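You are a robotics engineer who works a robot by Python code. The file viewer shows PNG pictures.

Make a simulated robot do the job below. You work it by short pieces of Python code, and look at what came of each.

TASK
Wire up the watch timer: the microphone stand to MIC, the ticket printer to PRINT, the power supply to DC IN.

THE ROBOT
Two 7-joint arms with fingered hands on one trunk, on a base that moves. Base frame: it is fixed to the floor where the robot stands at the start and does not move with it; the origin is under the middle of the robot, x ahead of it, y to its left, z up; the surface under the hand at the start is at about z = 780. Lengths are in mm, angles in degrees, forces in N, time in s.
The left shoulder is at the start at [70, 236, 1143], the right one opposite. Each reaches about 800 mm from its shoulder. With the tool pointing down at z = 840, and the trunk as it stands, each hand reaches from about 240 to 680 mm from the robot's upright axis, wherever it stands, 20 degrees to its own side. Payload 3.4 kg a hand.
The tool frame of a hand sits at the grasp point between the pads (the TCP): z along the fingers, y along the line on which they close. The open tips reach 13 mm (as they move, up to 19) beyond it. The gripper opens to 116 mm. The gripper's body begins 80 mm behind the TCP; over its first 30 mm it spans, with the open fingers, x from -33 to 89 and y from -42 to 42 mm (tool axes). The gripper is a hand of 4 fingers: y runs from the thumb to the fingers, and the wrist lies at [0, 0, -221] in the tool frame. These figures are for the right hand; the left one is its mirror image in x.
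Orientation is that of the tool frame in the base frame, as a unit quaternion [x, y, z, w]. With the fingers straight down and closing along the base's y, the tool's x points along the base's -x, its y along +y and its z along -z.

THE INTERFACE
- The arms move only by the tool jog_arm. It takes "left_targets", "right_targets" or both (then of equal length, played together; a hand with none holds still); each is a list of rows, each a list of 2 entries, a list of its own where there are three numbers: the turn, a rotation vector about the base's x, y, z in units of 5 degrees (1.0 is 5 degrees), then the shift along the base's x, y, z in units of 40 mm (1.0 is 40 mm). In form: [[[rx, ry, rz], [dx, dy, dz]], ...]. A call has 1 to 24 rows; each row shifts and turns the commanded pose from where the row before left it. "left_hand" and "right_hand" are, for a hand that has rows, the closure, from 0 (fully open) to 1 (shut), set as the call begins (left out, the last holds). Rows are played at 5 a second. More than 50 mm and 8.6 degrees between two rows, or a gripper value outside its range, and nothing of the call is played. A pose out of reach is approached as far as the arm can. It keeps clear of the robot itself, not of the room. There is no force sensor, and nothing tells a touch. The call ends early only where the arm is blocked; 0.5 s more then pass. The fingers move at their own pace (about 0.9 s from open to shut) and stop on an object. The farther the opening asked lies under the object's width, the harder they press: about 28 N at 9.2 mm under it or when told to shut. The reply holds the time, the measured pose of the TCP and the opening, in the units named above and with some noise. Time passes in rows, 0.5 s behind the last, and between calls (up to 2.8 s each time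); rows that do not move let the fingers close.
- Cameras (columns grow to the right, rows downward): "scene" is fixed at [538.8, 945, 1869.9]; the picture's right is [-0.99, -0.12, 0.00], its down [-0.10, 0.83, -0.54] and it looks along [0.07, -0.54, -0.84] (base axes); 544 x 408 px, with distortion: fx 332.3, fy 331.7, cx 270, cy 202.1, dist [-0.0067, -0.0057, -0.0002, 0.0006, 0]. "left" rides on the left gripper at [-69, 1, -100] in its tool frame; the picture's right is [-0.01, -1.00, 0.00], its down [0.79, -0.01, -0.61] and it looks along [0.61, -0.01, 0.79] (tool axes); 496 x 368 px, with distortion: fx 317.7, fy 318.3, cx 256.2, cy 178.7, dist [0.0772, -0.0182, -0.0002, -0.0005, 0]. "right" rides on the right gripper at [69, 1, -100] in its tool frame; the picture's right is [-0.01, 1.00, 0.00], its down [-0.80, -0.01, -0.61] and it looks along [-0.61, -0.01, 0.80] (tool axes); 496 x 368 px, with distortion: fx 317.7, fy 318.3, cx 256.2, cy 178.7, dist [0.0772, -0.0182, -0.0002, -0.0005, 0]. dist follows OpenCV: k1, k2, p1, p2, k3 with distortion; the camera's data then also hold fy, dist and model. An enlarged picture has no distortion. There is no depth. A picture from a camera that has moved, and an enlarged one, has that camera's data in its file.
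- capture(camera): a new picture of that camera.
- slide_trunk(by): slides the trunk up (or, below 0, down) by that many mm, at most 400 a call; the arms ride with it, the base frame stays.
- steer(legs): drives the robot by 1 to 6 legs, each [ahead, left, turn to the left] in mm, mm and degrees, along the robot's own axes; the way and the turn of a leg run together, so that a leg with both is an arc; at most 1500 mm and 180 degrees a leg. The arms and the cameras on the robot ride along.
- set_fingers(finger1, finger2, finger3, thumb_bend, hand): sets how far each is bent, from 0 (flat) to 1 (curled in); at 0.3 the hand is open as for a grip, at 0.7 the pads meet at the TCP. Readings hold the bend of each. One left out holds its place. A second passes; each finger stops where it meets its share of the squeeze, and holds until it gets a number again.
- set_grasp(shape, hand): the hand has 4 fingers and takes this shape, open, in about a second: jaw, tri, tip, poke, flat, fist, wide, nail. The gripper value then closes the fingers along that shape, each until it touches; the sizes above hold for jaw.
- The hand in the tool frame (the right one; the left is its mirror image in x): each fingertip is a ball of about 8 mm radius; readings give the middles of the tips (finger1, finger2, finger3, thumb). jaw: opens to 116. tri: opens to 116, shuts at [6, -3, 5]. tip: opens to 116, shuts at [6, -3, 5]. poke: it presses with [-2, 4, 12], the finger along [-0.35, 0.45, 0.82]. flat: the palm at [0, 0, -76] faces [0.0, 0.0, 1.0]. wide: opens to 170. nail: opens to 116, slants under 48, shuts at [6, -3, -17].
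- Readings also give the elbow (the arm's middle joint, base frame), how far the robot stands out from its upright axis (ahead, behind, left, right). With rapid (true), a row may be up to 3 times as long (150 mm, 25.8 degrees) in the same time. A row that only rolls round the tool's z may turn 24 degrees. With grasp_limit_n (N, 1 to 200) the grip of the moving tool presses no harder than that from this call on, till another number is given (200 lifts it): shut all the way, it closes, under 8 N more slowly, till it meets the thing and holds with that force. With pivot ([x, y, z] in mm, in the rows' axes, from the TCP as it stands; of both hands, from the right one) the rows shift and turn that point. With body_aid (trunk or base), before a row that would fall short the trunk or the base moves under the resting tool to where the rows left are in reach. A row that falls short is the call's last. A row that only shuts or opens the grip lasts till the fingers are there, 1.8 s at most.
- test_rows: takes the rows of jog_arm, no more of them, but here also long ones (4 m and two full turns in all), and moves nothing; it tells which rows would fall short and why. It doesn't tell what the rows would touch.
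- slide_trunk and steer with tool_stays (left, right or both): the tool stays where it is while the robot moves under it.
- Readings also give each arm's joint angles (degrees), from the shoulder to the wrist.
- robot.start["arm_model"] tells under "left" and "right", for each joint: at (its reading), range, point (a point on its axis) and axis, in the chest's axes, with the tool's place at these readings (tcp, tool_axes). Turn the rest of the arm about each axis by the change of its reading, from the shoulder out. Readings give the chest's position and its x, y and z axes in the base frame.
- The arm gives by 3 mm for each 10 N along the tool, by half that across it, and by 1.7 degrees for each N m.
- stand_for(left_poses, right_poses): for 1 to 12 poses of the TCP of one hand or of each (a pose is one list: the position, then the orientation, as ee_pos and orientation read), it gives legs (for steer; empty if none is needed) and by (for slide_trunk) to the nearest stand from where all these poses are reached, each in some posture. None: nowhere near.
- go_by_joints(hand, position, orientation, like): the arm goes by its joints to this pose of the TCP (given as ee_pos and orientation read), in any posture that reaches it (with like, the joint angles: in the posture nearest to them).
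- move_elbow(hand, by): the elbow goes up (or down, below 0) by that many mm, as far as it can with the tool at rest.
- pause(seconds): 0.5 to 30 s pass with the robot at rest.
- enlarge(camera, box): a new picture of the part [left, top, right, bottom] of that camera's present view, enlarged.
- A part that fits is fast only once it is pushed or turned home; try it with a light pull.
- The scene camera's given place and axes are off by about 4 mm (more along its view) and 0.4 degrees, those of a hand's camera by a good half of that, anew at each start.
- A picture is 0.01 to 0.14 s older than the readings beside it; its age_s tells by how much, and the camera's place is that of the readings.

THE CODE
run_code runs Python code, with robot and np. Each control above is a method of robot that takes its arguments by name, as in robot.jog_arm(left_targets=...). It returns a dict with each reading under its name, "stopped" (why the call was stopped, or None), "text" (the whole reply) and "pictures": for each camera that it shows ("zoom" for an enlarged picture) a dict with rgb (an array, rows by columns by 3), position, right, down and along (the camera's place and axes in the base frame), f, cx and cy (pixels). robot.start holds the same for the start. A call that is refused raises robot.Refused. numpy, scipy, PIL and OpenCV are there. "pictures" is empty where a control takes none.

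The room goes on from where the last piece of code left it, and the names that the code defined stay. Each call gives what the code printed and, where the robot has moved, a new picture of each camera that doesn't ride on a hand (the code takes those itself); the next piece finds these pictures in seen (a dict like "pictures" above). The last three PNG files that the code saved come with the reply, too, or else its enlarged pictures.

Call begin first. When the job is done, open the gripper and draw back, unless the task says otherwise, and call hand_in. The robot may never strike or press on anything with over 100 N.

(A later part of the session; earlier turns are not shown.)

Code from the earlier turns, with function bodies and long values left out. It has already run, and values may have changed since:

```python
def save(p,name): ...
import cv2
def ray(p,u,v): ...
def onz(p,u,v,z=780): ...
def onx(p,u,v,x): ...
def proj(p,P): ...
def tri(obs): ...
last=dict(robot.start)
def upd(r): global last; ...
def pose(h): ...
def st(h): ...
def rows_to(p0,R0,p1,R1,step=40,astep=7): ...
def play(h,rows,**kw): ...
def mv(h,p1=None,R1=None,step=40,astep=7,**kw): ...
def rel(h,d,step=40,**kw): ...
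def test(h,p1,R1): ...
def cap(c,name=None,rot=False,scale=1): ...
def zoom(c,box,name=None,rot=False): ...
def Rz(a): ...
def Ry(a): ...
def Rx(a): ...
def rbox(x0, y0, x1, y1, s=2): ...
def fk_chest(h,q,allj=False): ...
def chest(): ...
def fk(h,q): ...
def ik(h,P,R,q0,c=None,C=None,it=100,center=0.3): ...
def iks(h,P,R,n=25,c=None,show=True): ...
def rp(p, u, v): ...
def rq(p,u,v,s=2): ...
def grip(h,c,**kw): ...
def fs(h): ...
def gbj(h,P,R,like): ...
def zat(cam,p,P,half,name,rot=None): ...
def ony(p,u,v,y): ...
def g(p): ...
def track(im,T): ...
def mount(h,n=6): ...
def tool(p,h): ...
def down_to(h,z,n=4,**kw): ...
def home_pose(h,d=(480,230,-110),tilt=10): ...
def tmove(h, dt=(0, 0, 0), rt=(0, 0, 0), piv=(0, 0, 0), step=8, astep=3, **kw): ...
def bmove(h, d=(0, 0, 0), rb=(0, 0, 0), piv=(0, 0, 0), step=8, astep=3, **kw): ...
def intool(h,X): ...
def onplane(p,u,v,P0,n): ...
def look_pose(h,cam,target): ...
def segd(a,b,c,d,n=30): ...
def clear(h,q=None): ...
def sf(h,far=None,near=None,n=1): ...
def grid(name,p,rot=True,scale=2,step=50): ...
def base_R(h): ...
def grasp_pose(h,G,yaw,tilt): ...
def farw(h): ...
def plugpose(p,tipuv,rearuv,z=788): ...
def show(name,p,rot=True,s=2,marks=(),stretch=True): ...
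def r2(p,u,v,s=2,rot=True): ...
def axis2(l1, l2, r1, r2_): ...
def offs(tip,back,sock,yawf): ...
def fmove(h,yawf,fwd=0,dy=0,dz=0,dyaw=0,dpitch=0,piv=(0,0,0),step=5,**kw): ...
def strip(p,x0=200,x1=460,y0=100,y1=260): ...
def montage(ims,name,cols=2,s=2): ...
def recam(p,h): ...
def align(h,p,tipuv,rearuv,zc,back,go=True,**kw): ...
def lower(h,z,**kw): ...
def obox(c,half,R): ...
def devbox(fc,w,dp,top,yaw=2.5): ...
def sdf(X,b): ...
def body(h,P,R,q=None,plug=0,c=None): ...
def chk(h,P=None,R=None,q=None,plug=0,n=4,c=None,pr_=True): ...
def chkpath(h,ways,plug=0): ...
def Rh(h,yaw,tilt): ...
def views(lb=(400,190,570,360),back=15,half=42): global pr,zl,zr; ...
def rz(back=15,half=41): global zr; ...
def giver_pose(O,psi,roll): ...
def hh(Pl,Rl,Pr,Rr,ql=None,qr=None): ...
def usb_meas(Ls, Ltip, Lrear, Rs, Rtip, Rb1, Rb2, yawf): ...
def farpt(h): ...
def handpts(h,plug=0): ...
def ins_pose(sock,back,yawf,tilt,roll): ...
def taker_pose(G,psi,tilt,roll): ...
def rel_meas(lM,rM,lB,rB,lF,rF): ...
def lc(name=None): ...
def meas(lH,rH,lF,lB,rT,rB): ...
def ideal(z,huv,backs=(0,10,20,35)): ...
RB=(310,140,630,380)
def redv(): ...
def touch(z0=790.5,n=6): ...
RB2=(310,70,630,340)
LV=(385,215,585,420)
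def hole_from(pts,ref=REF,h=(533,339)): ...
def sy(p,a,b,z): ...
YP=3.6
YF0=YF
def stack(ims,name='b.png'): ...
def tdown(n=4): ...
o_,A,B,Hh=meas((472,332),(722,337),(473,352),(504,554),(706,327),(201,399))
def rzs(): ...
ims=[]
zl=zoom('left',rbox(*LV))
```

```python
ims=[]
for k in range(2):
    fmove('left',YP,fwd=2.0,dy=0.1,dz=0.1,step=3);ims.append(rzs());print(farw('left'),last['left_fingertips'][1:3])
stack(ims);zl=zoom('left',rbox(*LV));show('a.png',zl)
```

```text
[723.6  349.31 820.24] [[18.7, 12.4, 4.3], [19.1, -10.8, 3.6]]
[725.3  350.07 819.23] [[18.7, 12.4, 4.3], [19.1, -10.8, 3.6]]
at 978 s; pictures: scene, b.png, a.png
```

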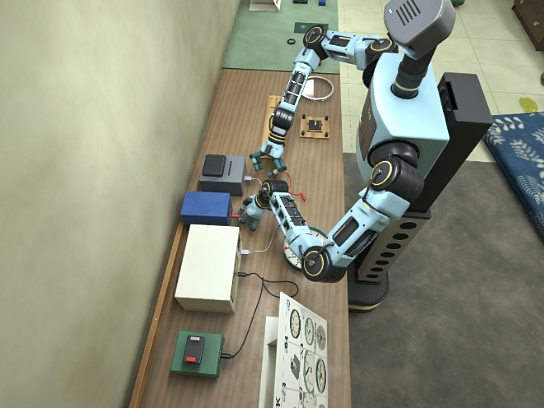

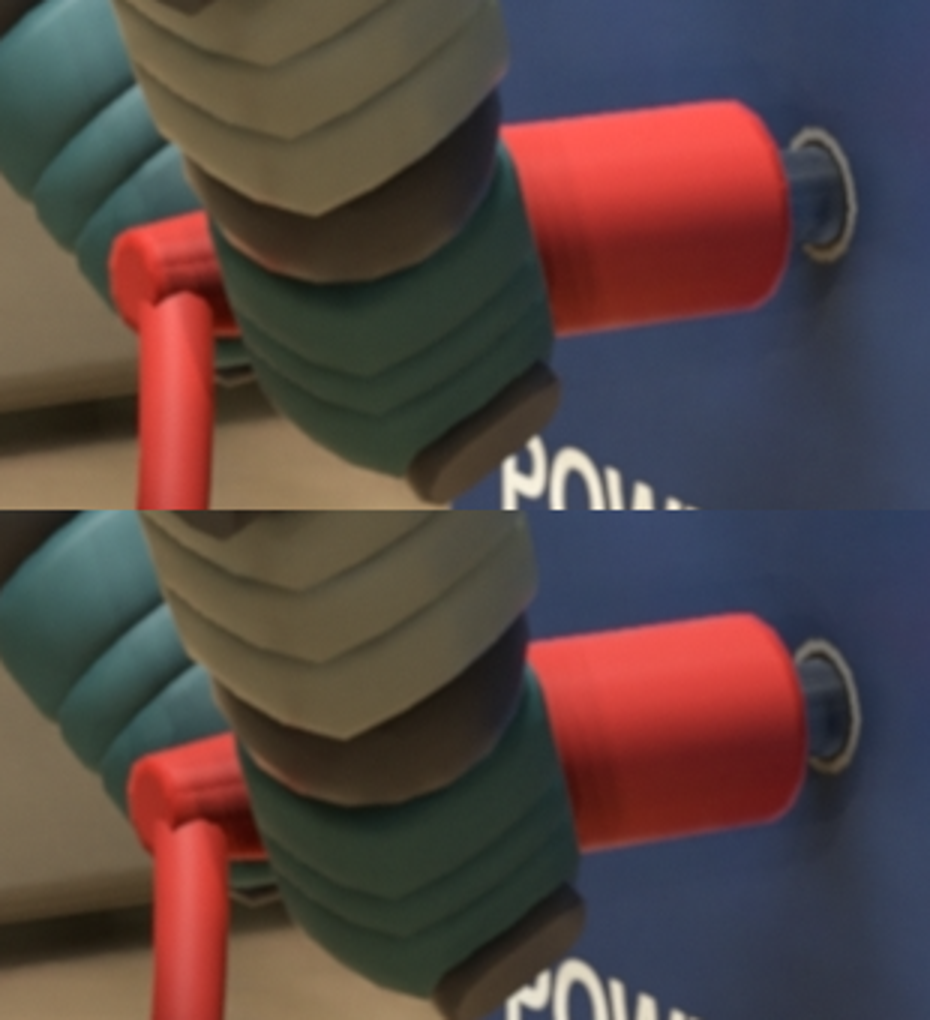

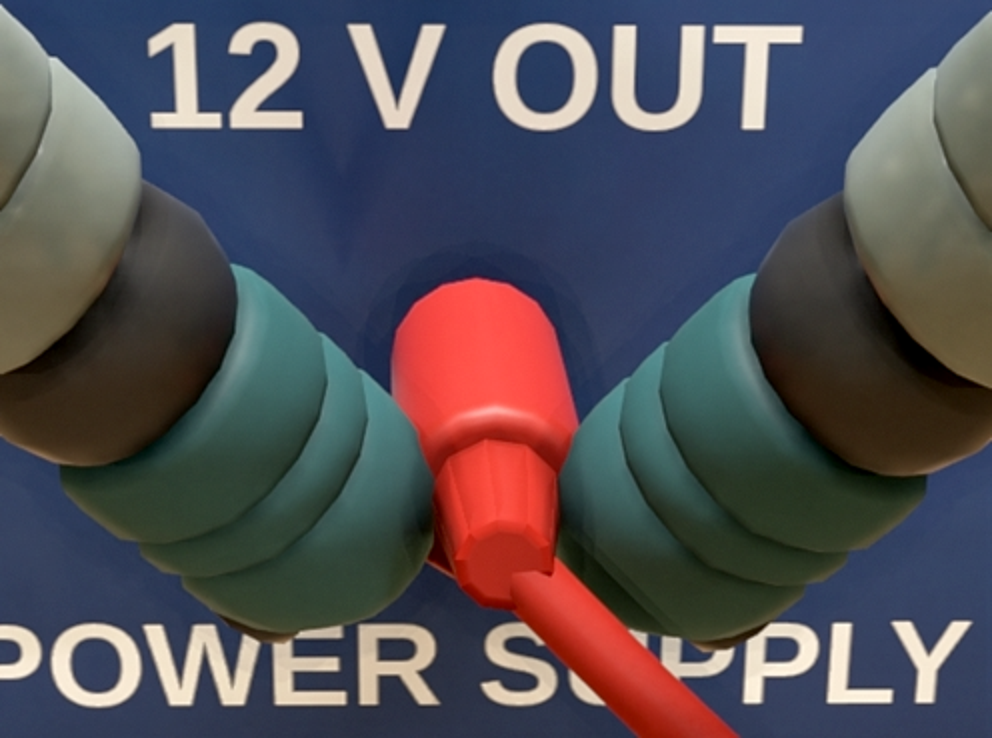

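```python
ims=[]
for k in range(2):
    fmove('left',YP,fwd=2.0,dy=0.0,dz=0.1,step=3);ims.append(rzs());print(farw('left'),last['left_fingertips'][1:3])
stack(ims);zl=zoom('left',rbox(*LV));show('a.png',zl)
```

```text
[725.92 349.97 819.96] [[18.7, 12.4, 4.3], [19.1, -10.8, 3.6]]
[730.22 351.17 820.76] [[18.7, 12.4, 4.3], [19.1, -10.8, 3.6]]
at 980 s; pictures: scene, b.png, a.png
```

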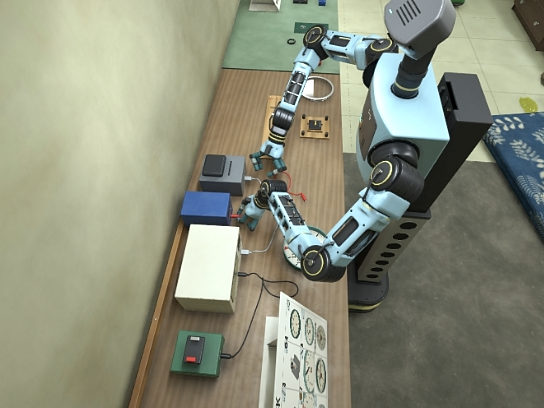

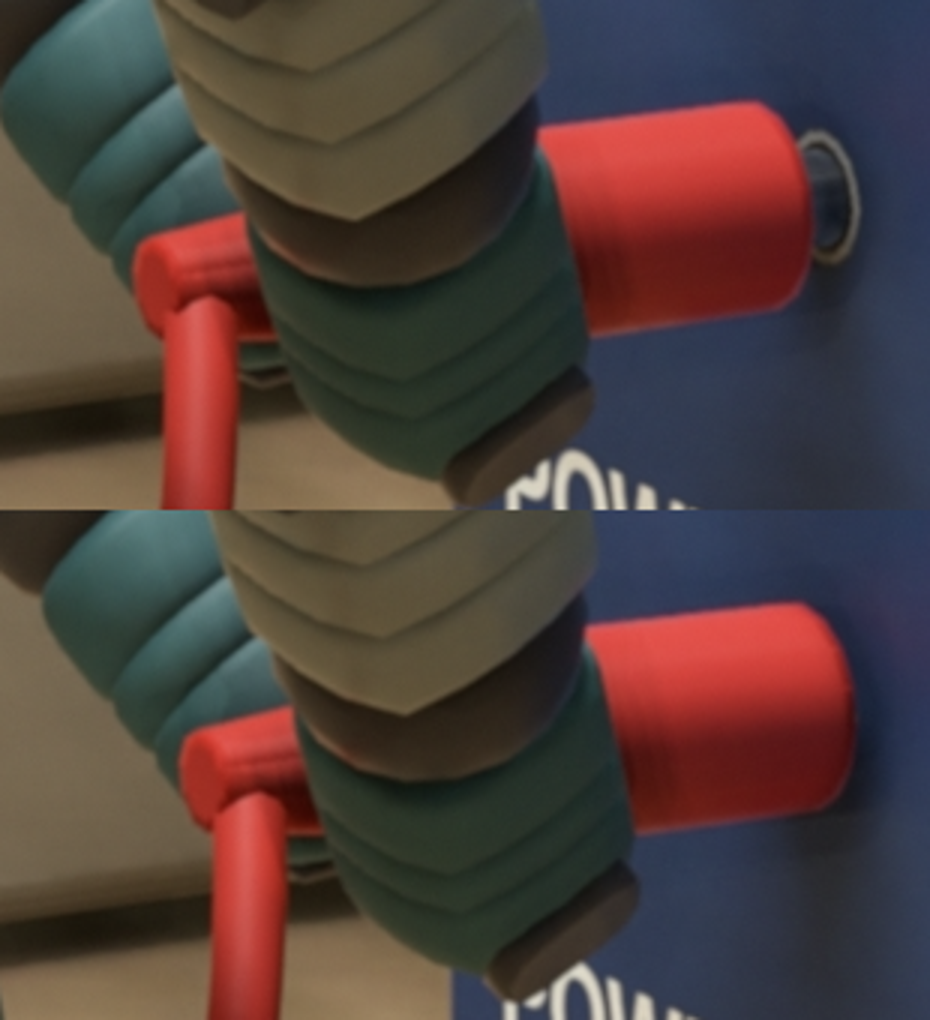

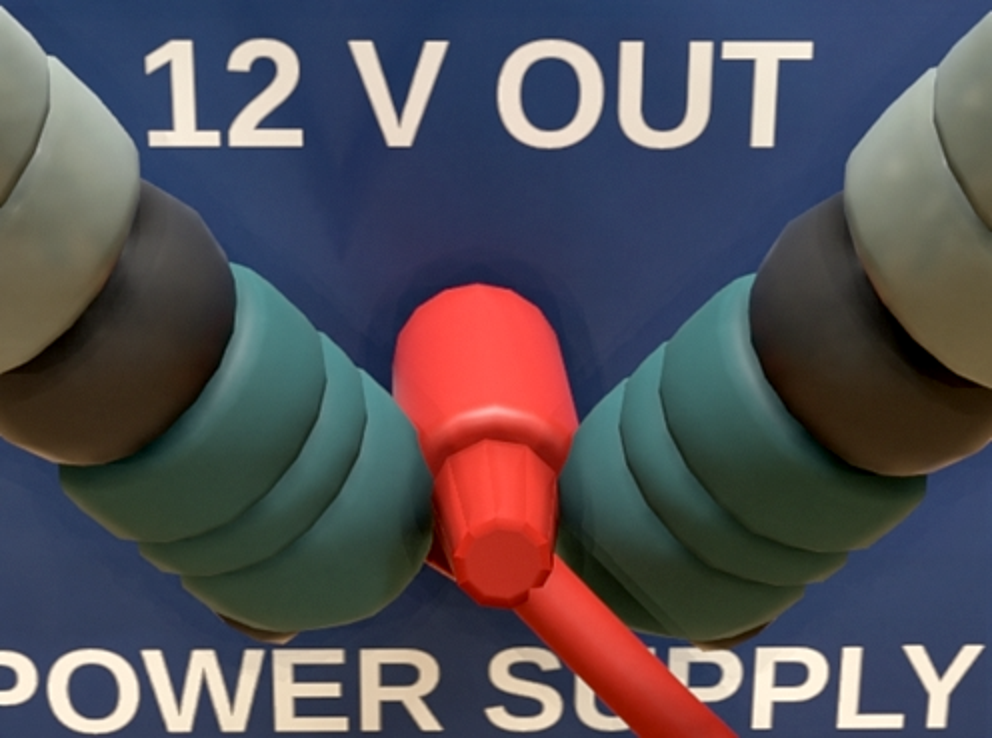

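```python
ims=[]
for k in range(2):
    fmove('left',YP,fwd=1.5,dy=0.0,dz=-0.3,step=3);ims.append(rzs());print(farw('left'),last['left_fingertips'][1:3])
stack(ims);zl=zoom('left',rbox(*LV));show('a.png',zl)
```

```text
[730.22 351.17 819.76] [[18.7, 12.4, 4.3], [19.1, -10.8, 3.6]]
[730.62 351.37 819.76] [[18.7, 12.4, 4.3], [19.1, -10.8, 3.6]]
at 981 s; pictures: scene, b.png, a.png
```

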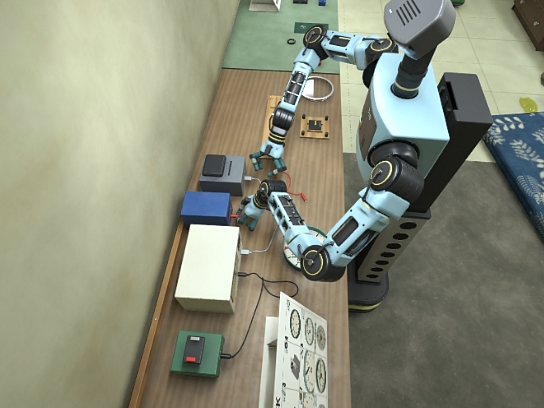

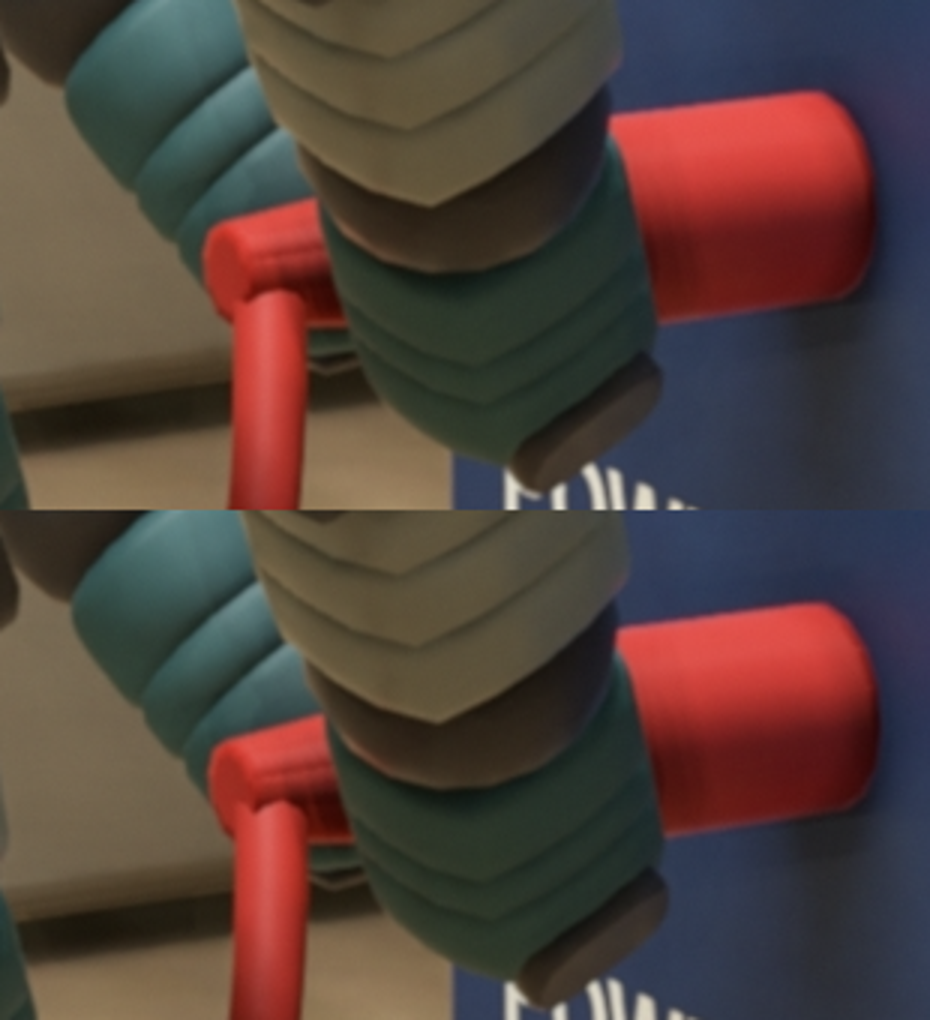

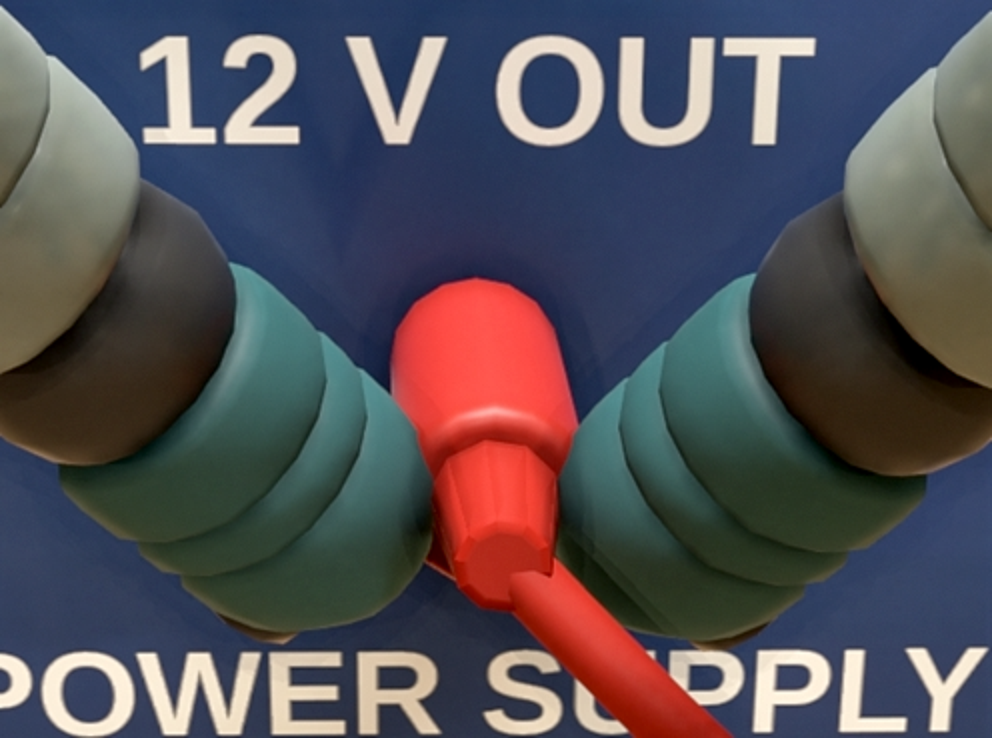

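```python
ims=[]
fmove('left',YP,fwd=-4.2,step=2.2);ims.append(rzs());print(farw('left'))
sf('left',far=0.61);fs('left')
fmove('left',YP,fwd=-6,dz=22,step=6);fmove('left',YP,fwd=-25,dz=40,step=10);ims.append(rzs())
stack(ims);pl=cap('left');show('a.png',pl)
```

```text
[730.02 351.41 819.86]
left fingers gap 39.8 bend [0.59, 0.61, 0.61, 0.48] tips [[-18.8, 26.4, -13.9], [19.4, 21.8, 5.4], [19.2, -22.0, 3.8], [-18.9, -26.4, -14.3]]
at 985 s; pictures: scene, b.png, a.png
```

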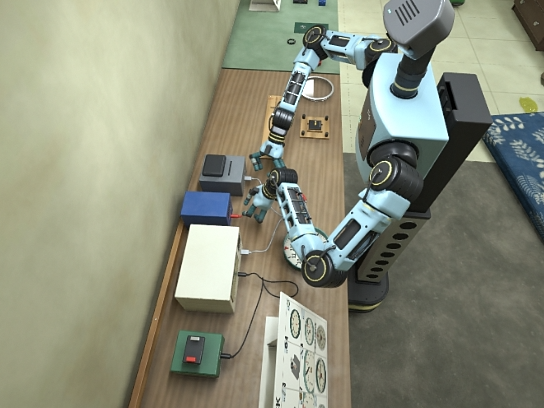

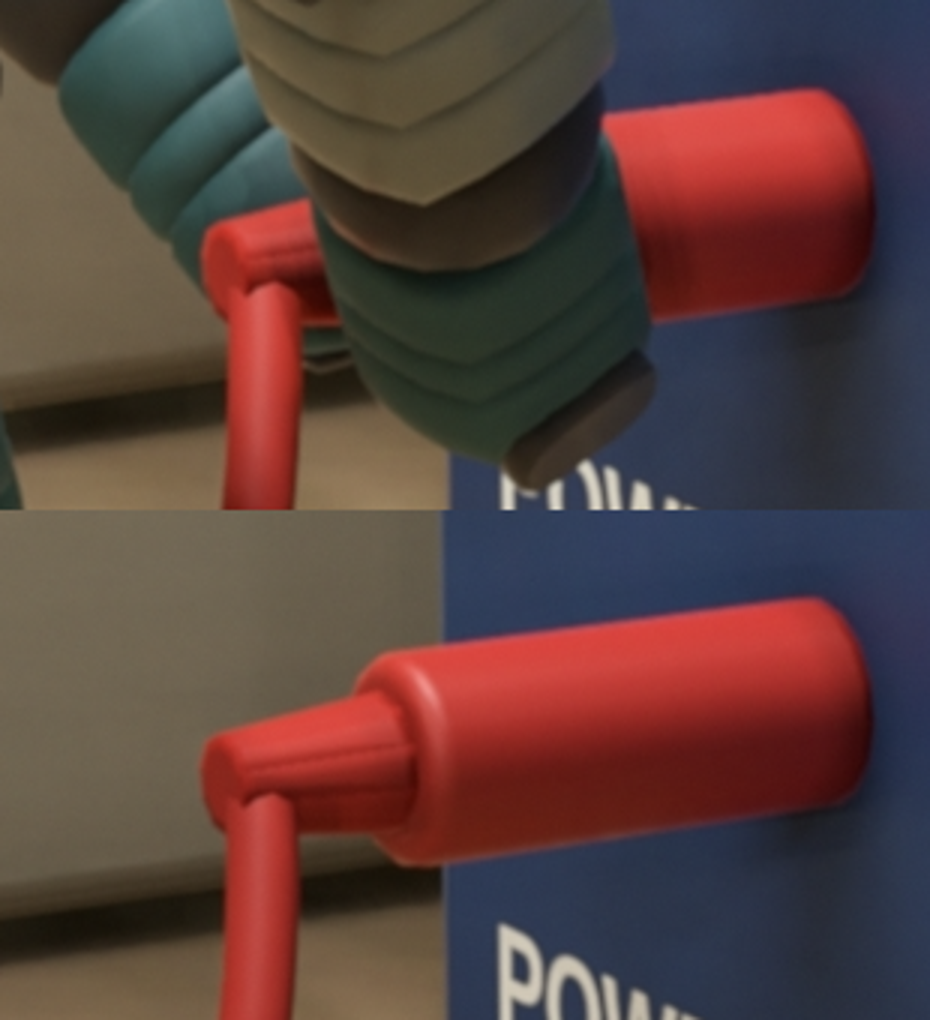

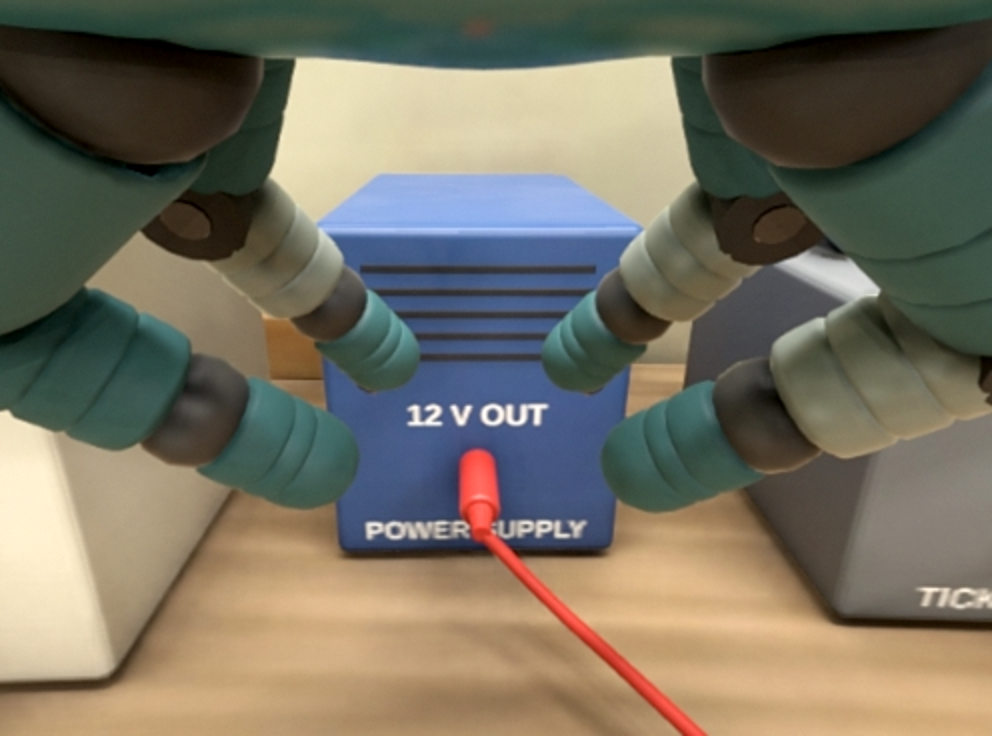

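```python
YF=YF0
Pl_,Rl_=taker_pose([610,440,950],-45,27,0);chkpath('left',[pose('left'),(pose('left')[0]+[-20,0,50],pose('left')[1]),(Pl_,Rl_)]);test('left',Pl_,Rl_)
rel('left',[-20,0,50],step=15);mv('left',Pl_,Rl_,20,6)
rel('right',[-20,-20,60],step=15)
st('left');st('right');pl=cap('left');show('a.png',pl);zs2=zoom('scene',[235,150,335,240]);show('b.png',zs2,rot=False)
```

```text
[661. 348. 926.] [(42, 'timer', 'fpip'), (52, 'timer', 'npip'), (54, 'psu', 'ftip'), (57, 'timer', 'fprox')]
[597. 453. 946.] [(47, 'timer', 'fdip'), (53, 'timer', 'fpip'), (53, 'timer', 'ftip'), (67, 'timer', 'npip')]
every row is in reach
left fingertips at the last pose, as now bent (base frame): [[561.0, 451.0, 949.0], [595.0, 425.0, 950.0], [625.0, 455.0, 949.0], [599.0, 489.0, 949.0]]
left t 990.1 pos [597.4 453.2 947.4] x [ 0.63 -0.63  0.46] y [-0.71 -0.71 -0.  ] z [ 0.32 -0.32 -0.89] gap 39.8 
  J [33.4, 90.9, -59.1, 140.0, 65.4, -46.4, -80.3] elbow [329.0, 732.6, 1241.9] base [234.4, 226.3, -0.2] chestz 1249.6
right t 990.1 pos [634.7 158.6 919.3] x [-0.34 -0.71 -0.62] y [-0.9   0.43 -0.  ] z [ 0.27  0.56 -0.78] gap 44.2 
  J [79.4, 57.6, -110.8, 125.2, 57.4, -31.7, -75.3] elbow [467.3, -228.1, 1205.1] base [234.4, 226.3, -0.2] chestz 1249.6
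at 990 s; pictures: scene, a.png, b.png
```

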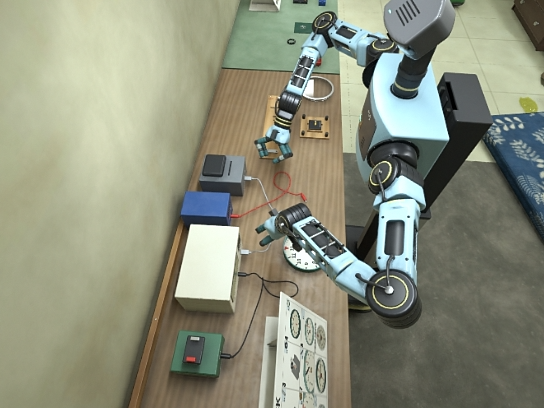

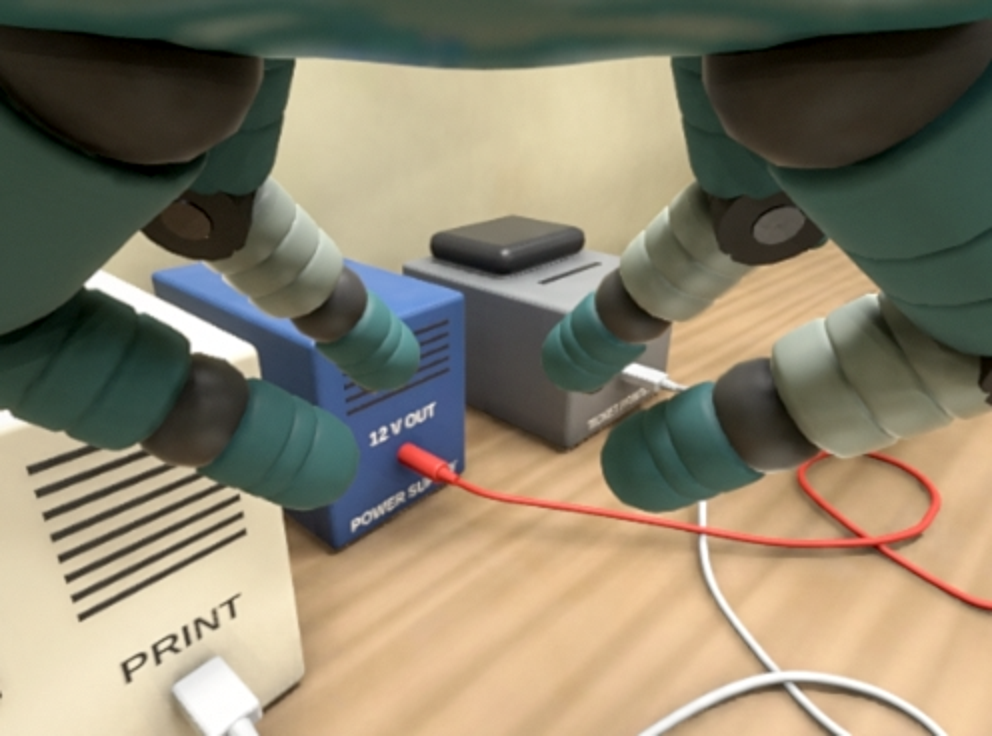

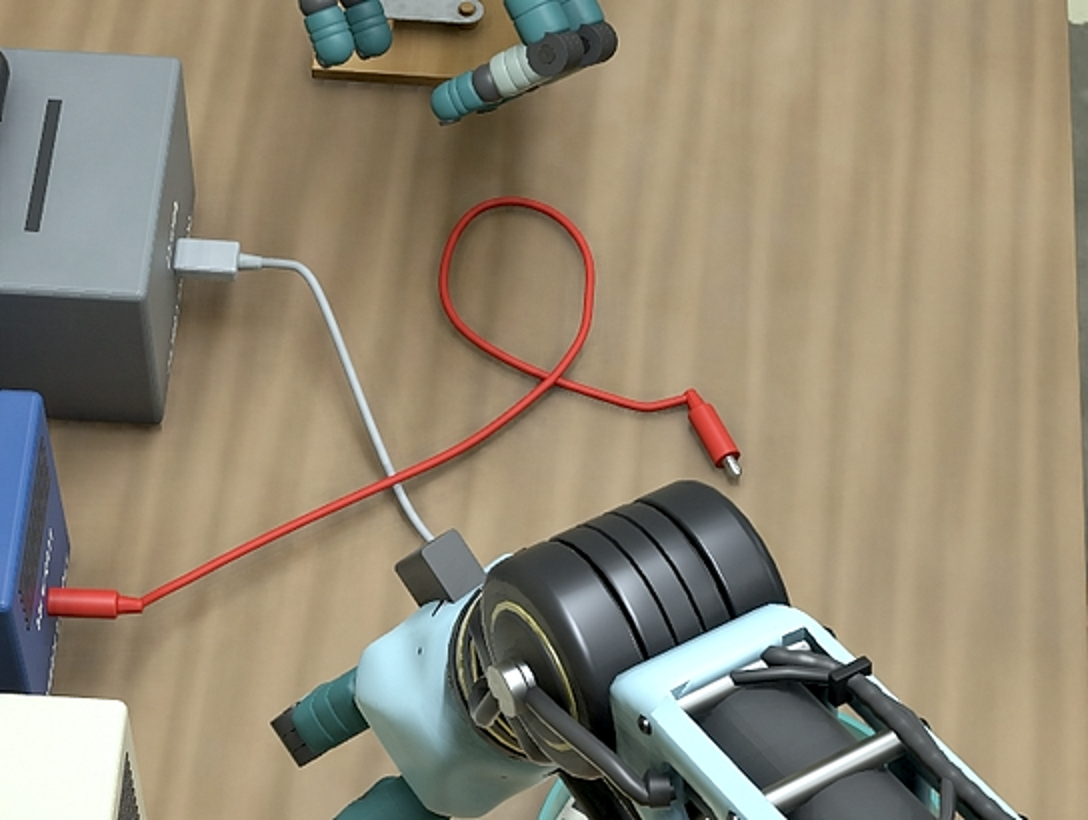

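```python
a=onz(*r2(zs2,727,457,rot=False),787);b=onz(*r2(zs2,699,409,rot=False),787);print(a,b,np.linalg.norm(a-b));u=(a-b)/np.linalg.norm(a-b);PSI=np.degrees(np.arctan2(u[1],u[0]));print(PSI)
Pg,Rg=grasp_pose('right',a-6*u+[0,0,30],PSI-180,0);Pm,Rm=grasp_pose('right',[540,190,900],10,5)
test('right',Pm,Rm);chkpath('right',[pose('right'),(Pm,Rm),(Pg+[0,0,50],Rg),(Pg-[0,0,28],Rg)]);hh(*pose('left'),Pg+[0,0,50],Rg,last['left_joint angles'])
mv('right',Pm,Rm,20,7,right_hand=0.82);test('right',Pg+[0,0,50],Rg);mv('right',Pg+[0,0,50],Rg,20,7);mv('right',Pg,Rg,12,5);st('right')
pr=cap('right');show('a.png',pr)
```

```text
[487.97 226.03 787.  ] [501.58 202.65 787.  ] 27.044362983353953
120.21405125052534
every row is in reach
right fingertips at the last pose, as now bent (base frame): [[499.0, 211.0, 895.0], [536.0, 218.0, 897.0], [546.0, 164.0, 898.0], [509.0, 157.0, 894.0]]
[523. 187. 881.] [(69, 'printer', 'npip'), (76, 'printer', 'fpip'), (83, 'printer', 'ndip'), (84, 'printer', 'fdip')]
[481. 237. 850.] [(92, 'clock', 'npip'), (97, 'clock', 'ndip'), (102, 'clock', 'ntip'), (110, 'clock', 'nprox')]
[481. 237. 772.] [(60, 'clock', 'cam'), (62, 'clock', 'npip'), (71, 'clock', 'nprox'), (78, 'clock', 'ndip')]
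[(117.6, 'npip', 'cam'), (130.7, 'fpip', 'cam'), (135.4, 'fpip', 'palm'), (137.8, 'npip', 'palm'), (137.9, 'ndip', 'cam')]
every row is in reach
right fingertips at the last pose, as now bent (base frame): [[488.0, 263.0, 866.0], [508.0, 231.0, 866.0], [477.0, 212.0, 866.0], [456.0, 244.0, 866.0]]
right t 996.9 pos [481.8 237.3 802.4] x [-0.5   0.86  0.  ] y [0.86 0.5  0.  ] z [ 0.  0. -1.] gap 20.3 
  J [44.6, 18.0, -95.8, 110.2, 42.5, -87.8, 65.3] elbow [486.6, -67.5, 1054.6] base [234.4, 226.3, -0.2] chestz 1249.8
at 997 s; pictures: scene, a.png
```

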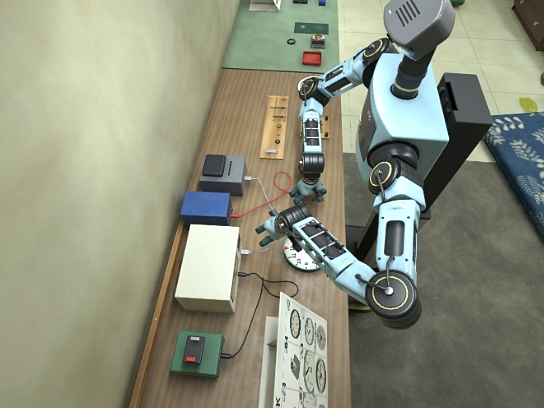

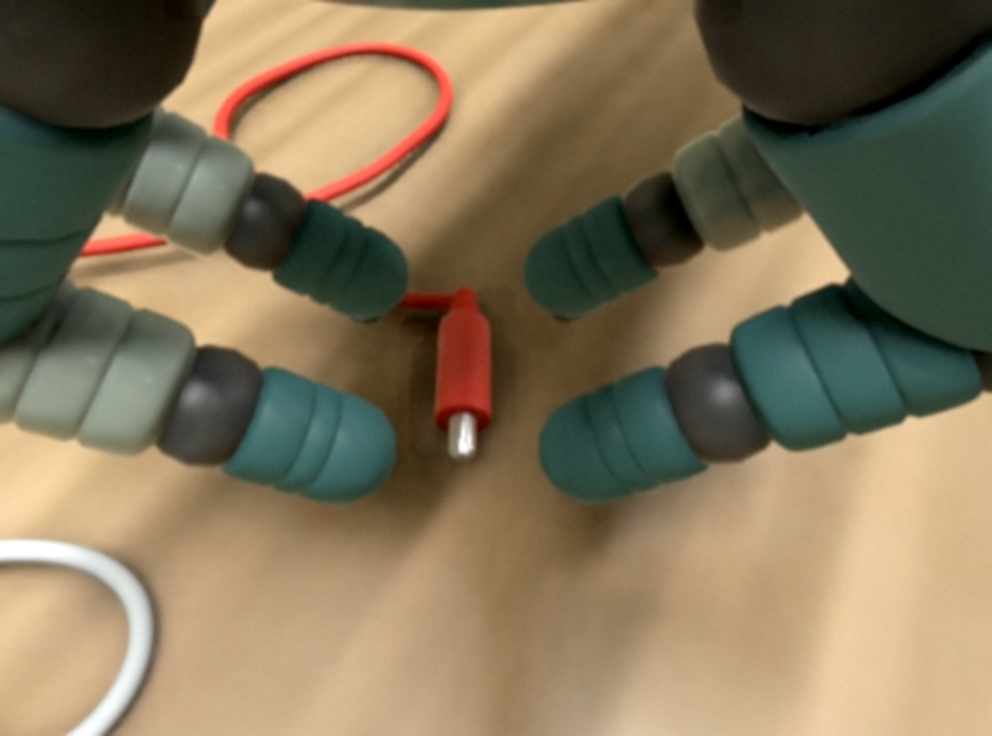

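```python
q=recam(pr,'right');f_=onz(*r2(q,463,419),787);b_=onz(*r2(q,465,322),787);print(f_,b_,np.linalg.norm(f_-b_))
u=(f_-b_)/np.linalg.norm(f_-b_);PSI=np.degrees(np.arctan2(u[1],u[0]));G=f_-5.5*u;e=G-farw('right');e[2]=0;print(PSI,e)
rel('right',list(e),step=6);rel('right',[0,0,794-farw('right')[2]],step=6);fs('right');print(farw('right'))
zr=zoom('right',rbox(*RB));show('b.png',zr);pl=cap('left');show('a.png',pl)
```

```text
[486.85 231.05 787.  ] [500.89 206.33 787.  ] 28.43087399153673
119.60601223483172 [-1.78  5.4   0.  ]
right nail gap 20.3 bend [0.68, 0.68, 0.68, 0.48] tips [[19.1, 17.7, -17.1], [-18.5, 18.7, -17.4], [-18.8, -18.1, -17.3], [19.1, -18.8, -17.7]]
[490.14 225.87 793.2 ]
at 999 s; pictures: scene, b.png, a.png
```

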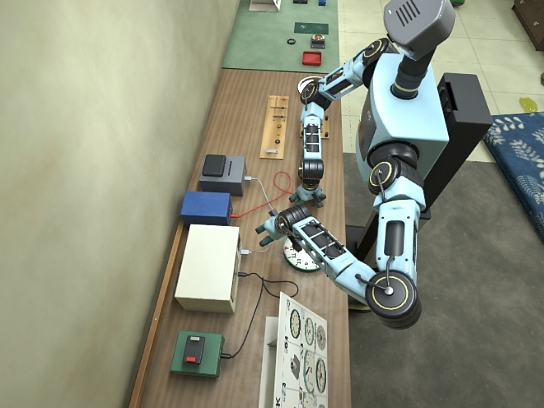

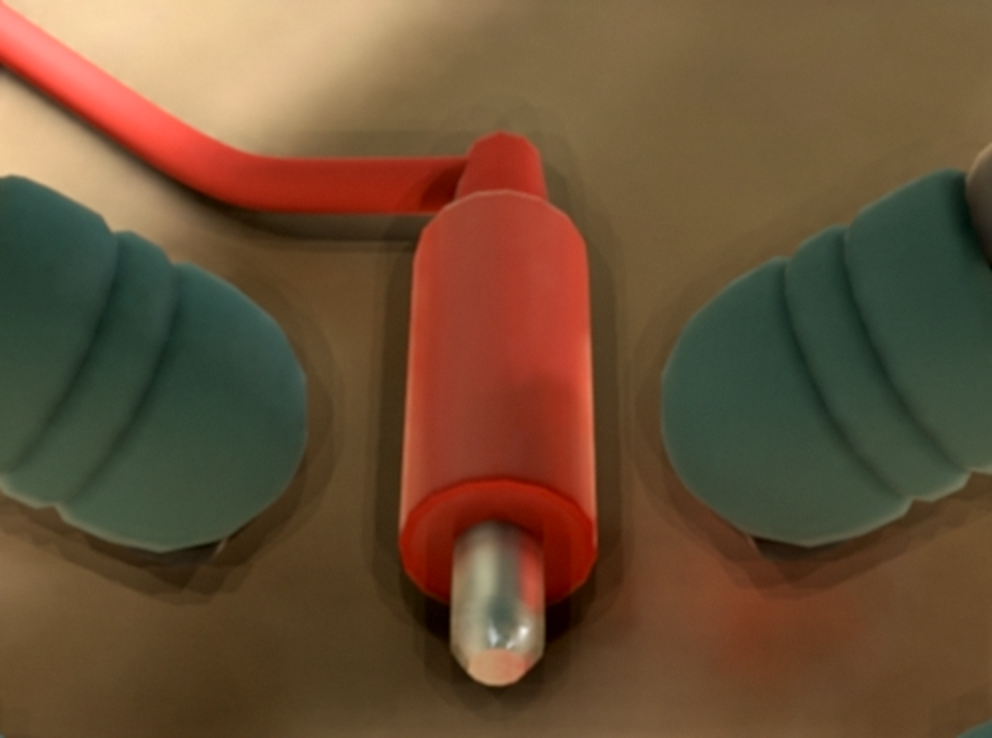

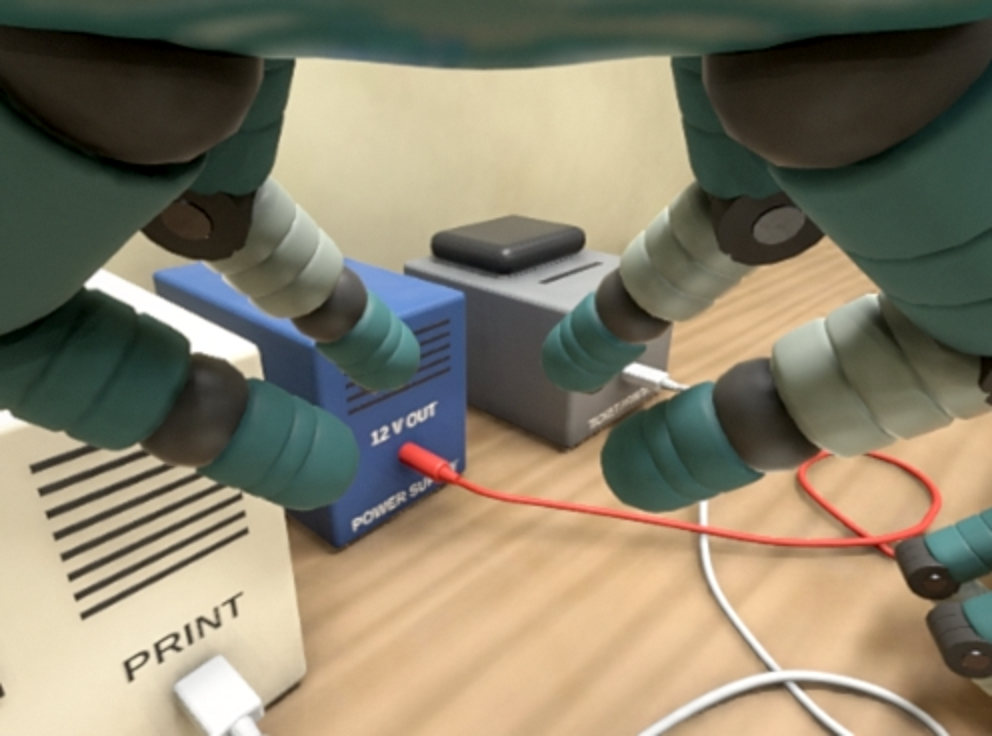

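```python
R=pose('right')[1]
rel('right',list(R.apply([0,-0.8,0])+[0,0,-2.4]),step=3)
def gray(z): return np.asarray(z['rgb']).astype(np.float32).mean(2)[::-1,::-1].copy()
def shift(g0,g1,box,m=14):
    x0,y0,x1,y1=box;r=cv2.matchTemplate(g1[y0-m:y1+m,x0-m:x1+m],g0[y0:y1,x0:x1],cv2.TM_CCOEFF_NORMED);j,i=np.unravel_index(r.argmax(),r.shape)
    def sub(a,b,c): return 0.5*(a-c)/(a-2*b+c)
    fx=sub(r[j,i-1],r[j,i],r[j,i+1]) if 0<i<2*m else 0;fy=sub(r[j-1,i],r[j,i],r[j+1,i]) if 0<j<2*m else 0
    return np.round([i-m+fx,j-m+fy],1)
g0=gray(zoom('right',rbox(*RB)));print(farw('right'))
for k in range(3):
    rel('right',[0,0,-1.0],step=3);z=zoom('right',rbox(*RB));g1=gray(z)
    print(round(farw('right')[2],1),'plug',shift(g0,g1,(205,235,290,335)),'fingers',shift(g0,g1,(40,120,150,250)),shift(g0,g1,(340,120,450,250)),[t[2] for t in last['right_fingertips']]);g0=g1
show('a.png',z)
```

```text
[488.74 226.87 791.4 ]
791.4 plug [-5.7 -7.4] fingers [-0.2 -0. ] [ 0.1 -0.1] [-17.1, -17.4, -17.3, -17.7]
791.3 plug [-1.4 -3.5] fingers [-0.1 -0.1] [ 0.  -0.1] [-17.1, -17.4, -17.3, -17.7]
790.3 plug [-1.3 -0.2] fingers [-0.1  0. ] [ 0. -0.] [-17.1, -17.4, -17.3, -17.7]
at 1001 s; pictures: scene, a.png
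```

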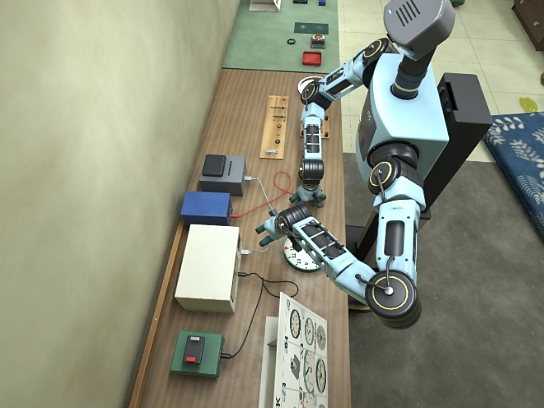

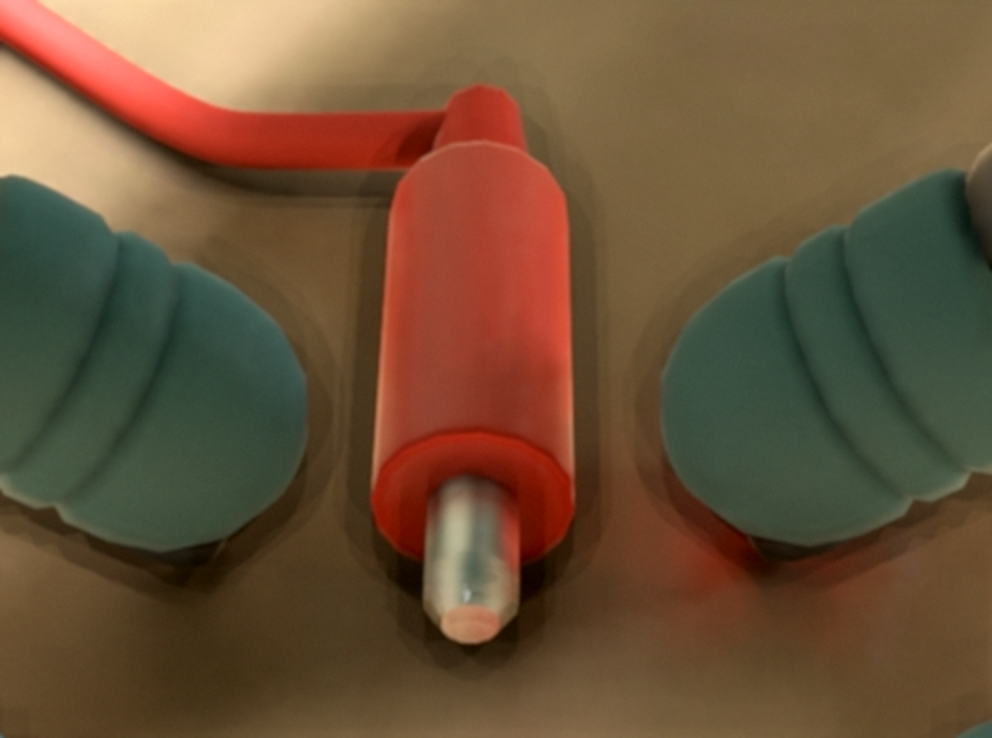

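```python
rel('right',[0,0,-1.0],step=3);z=zoom('right',rbox(*RB));g1=gray(z)
print(round(farw('right')[2],1),'plug',shift(g0,g1,(190,215,285,320)),'fingers',shift(g0,g1,(40,120,150,250)),shift(g0,g1,(340,120,450,250)),[t[2] for t in last['right_fingertips']]);g0=g1
grip('right',1.0,grasp_limit_n=3.5);fs('right')
rel('right',[0,0,16],step=7);fs('right');print(farw('right'))
zr=zoom('right',rbox(*RB2));show('b.png',zr)
```

```text
789.9 plug [-1.9 -3.5] fingers [ 0.2 -0.6] [ 0.  -0.1] [-17.1, -16.6, -17.3, -16.7]
right nail gap 4.4 bend [0.74, 0.73, 0.73, 0.51] tips [[18.5, 10.3, -17.9], [-19.3, 12.0, -17.1], [-18.8, -11.5, -17.3], [19.1, -9.5, -18.0]]
right nail gap 1.6 bend [0.76, 0.73, 0.73, 0.54] tips [[18.5, 7.5, -17.9], [-19.3, 12.0, -17.1], [-18.5, -10.6, -17.4], [19.6, -6.1, -19.0]]
[489.4  226.06 803.71]
at 1003 s; pictures: scene, b.png
```

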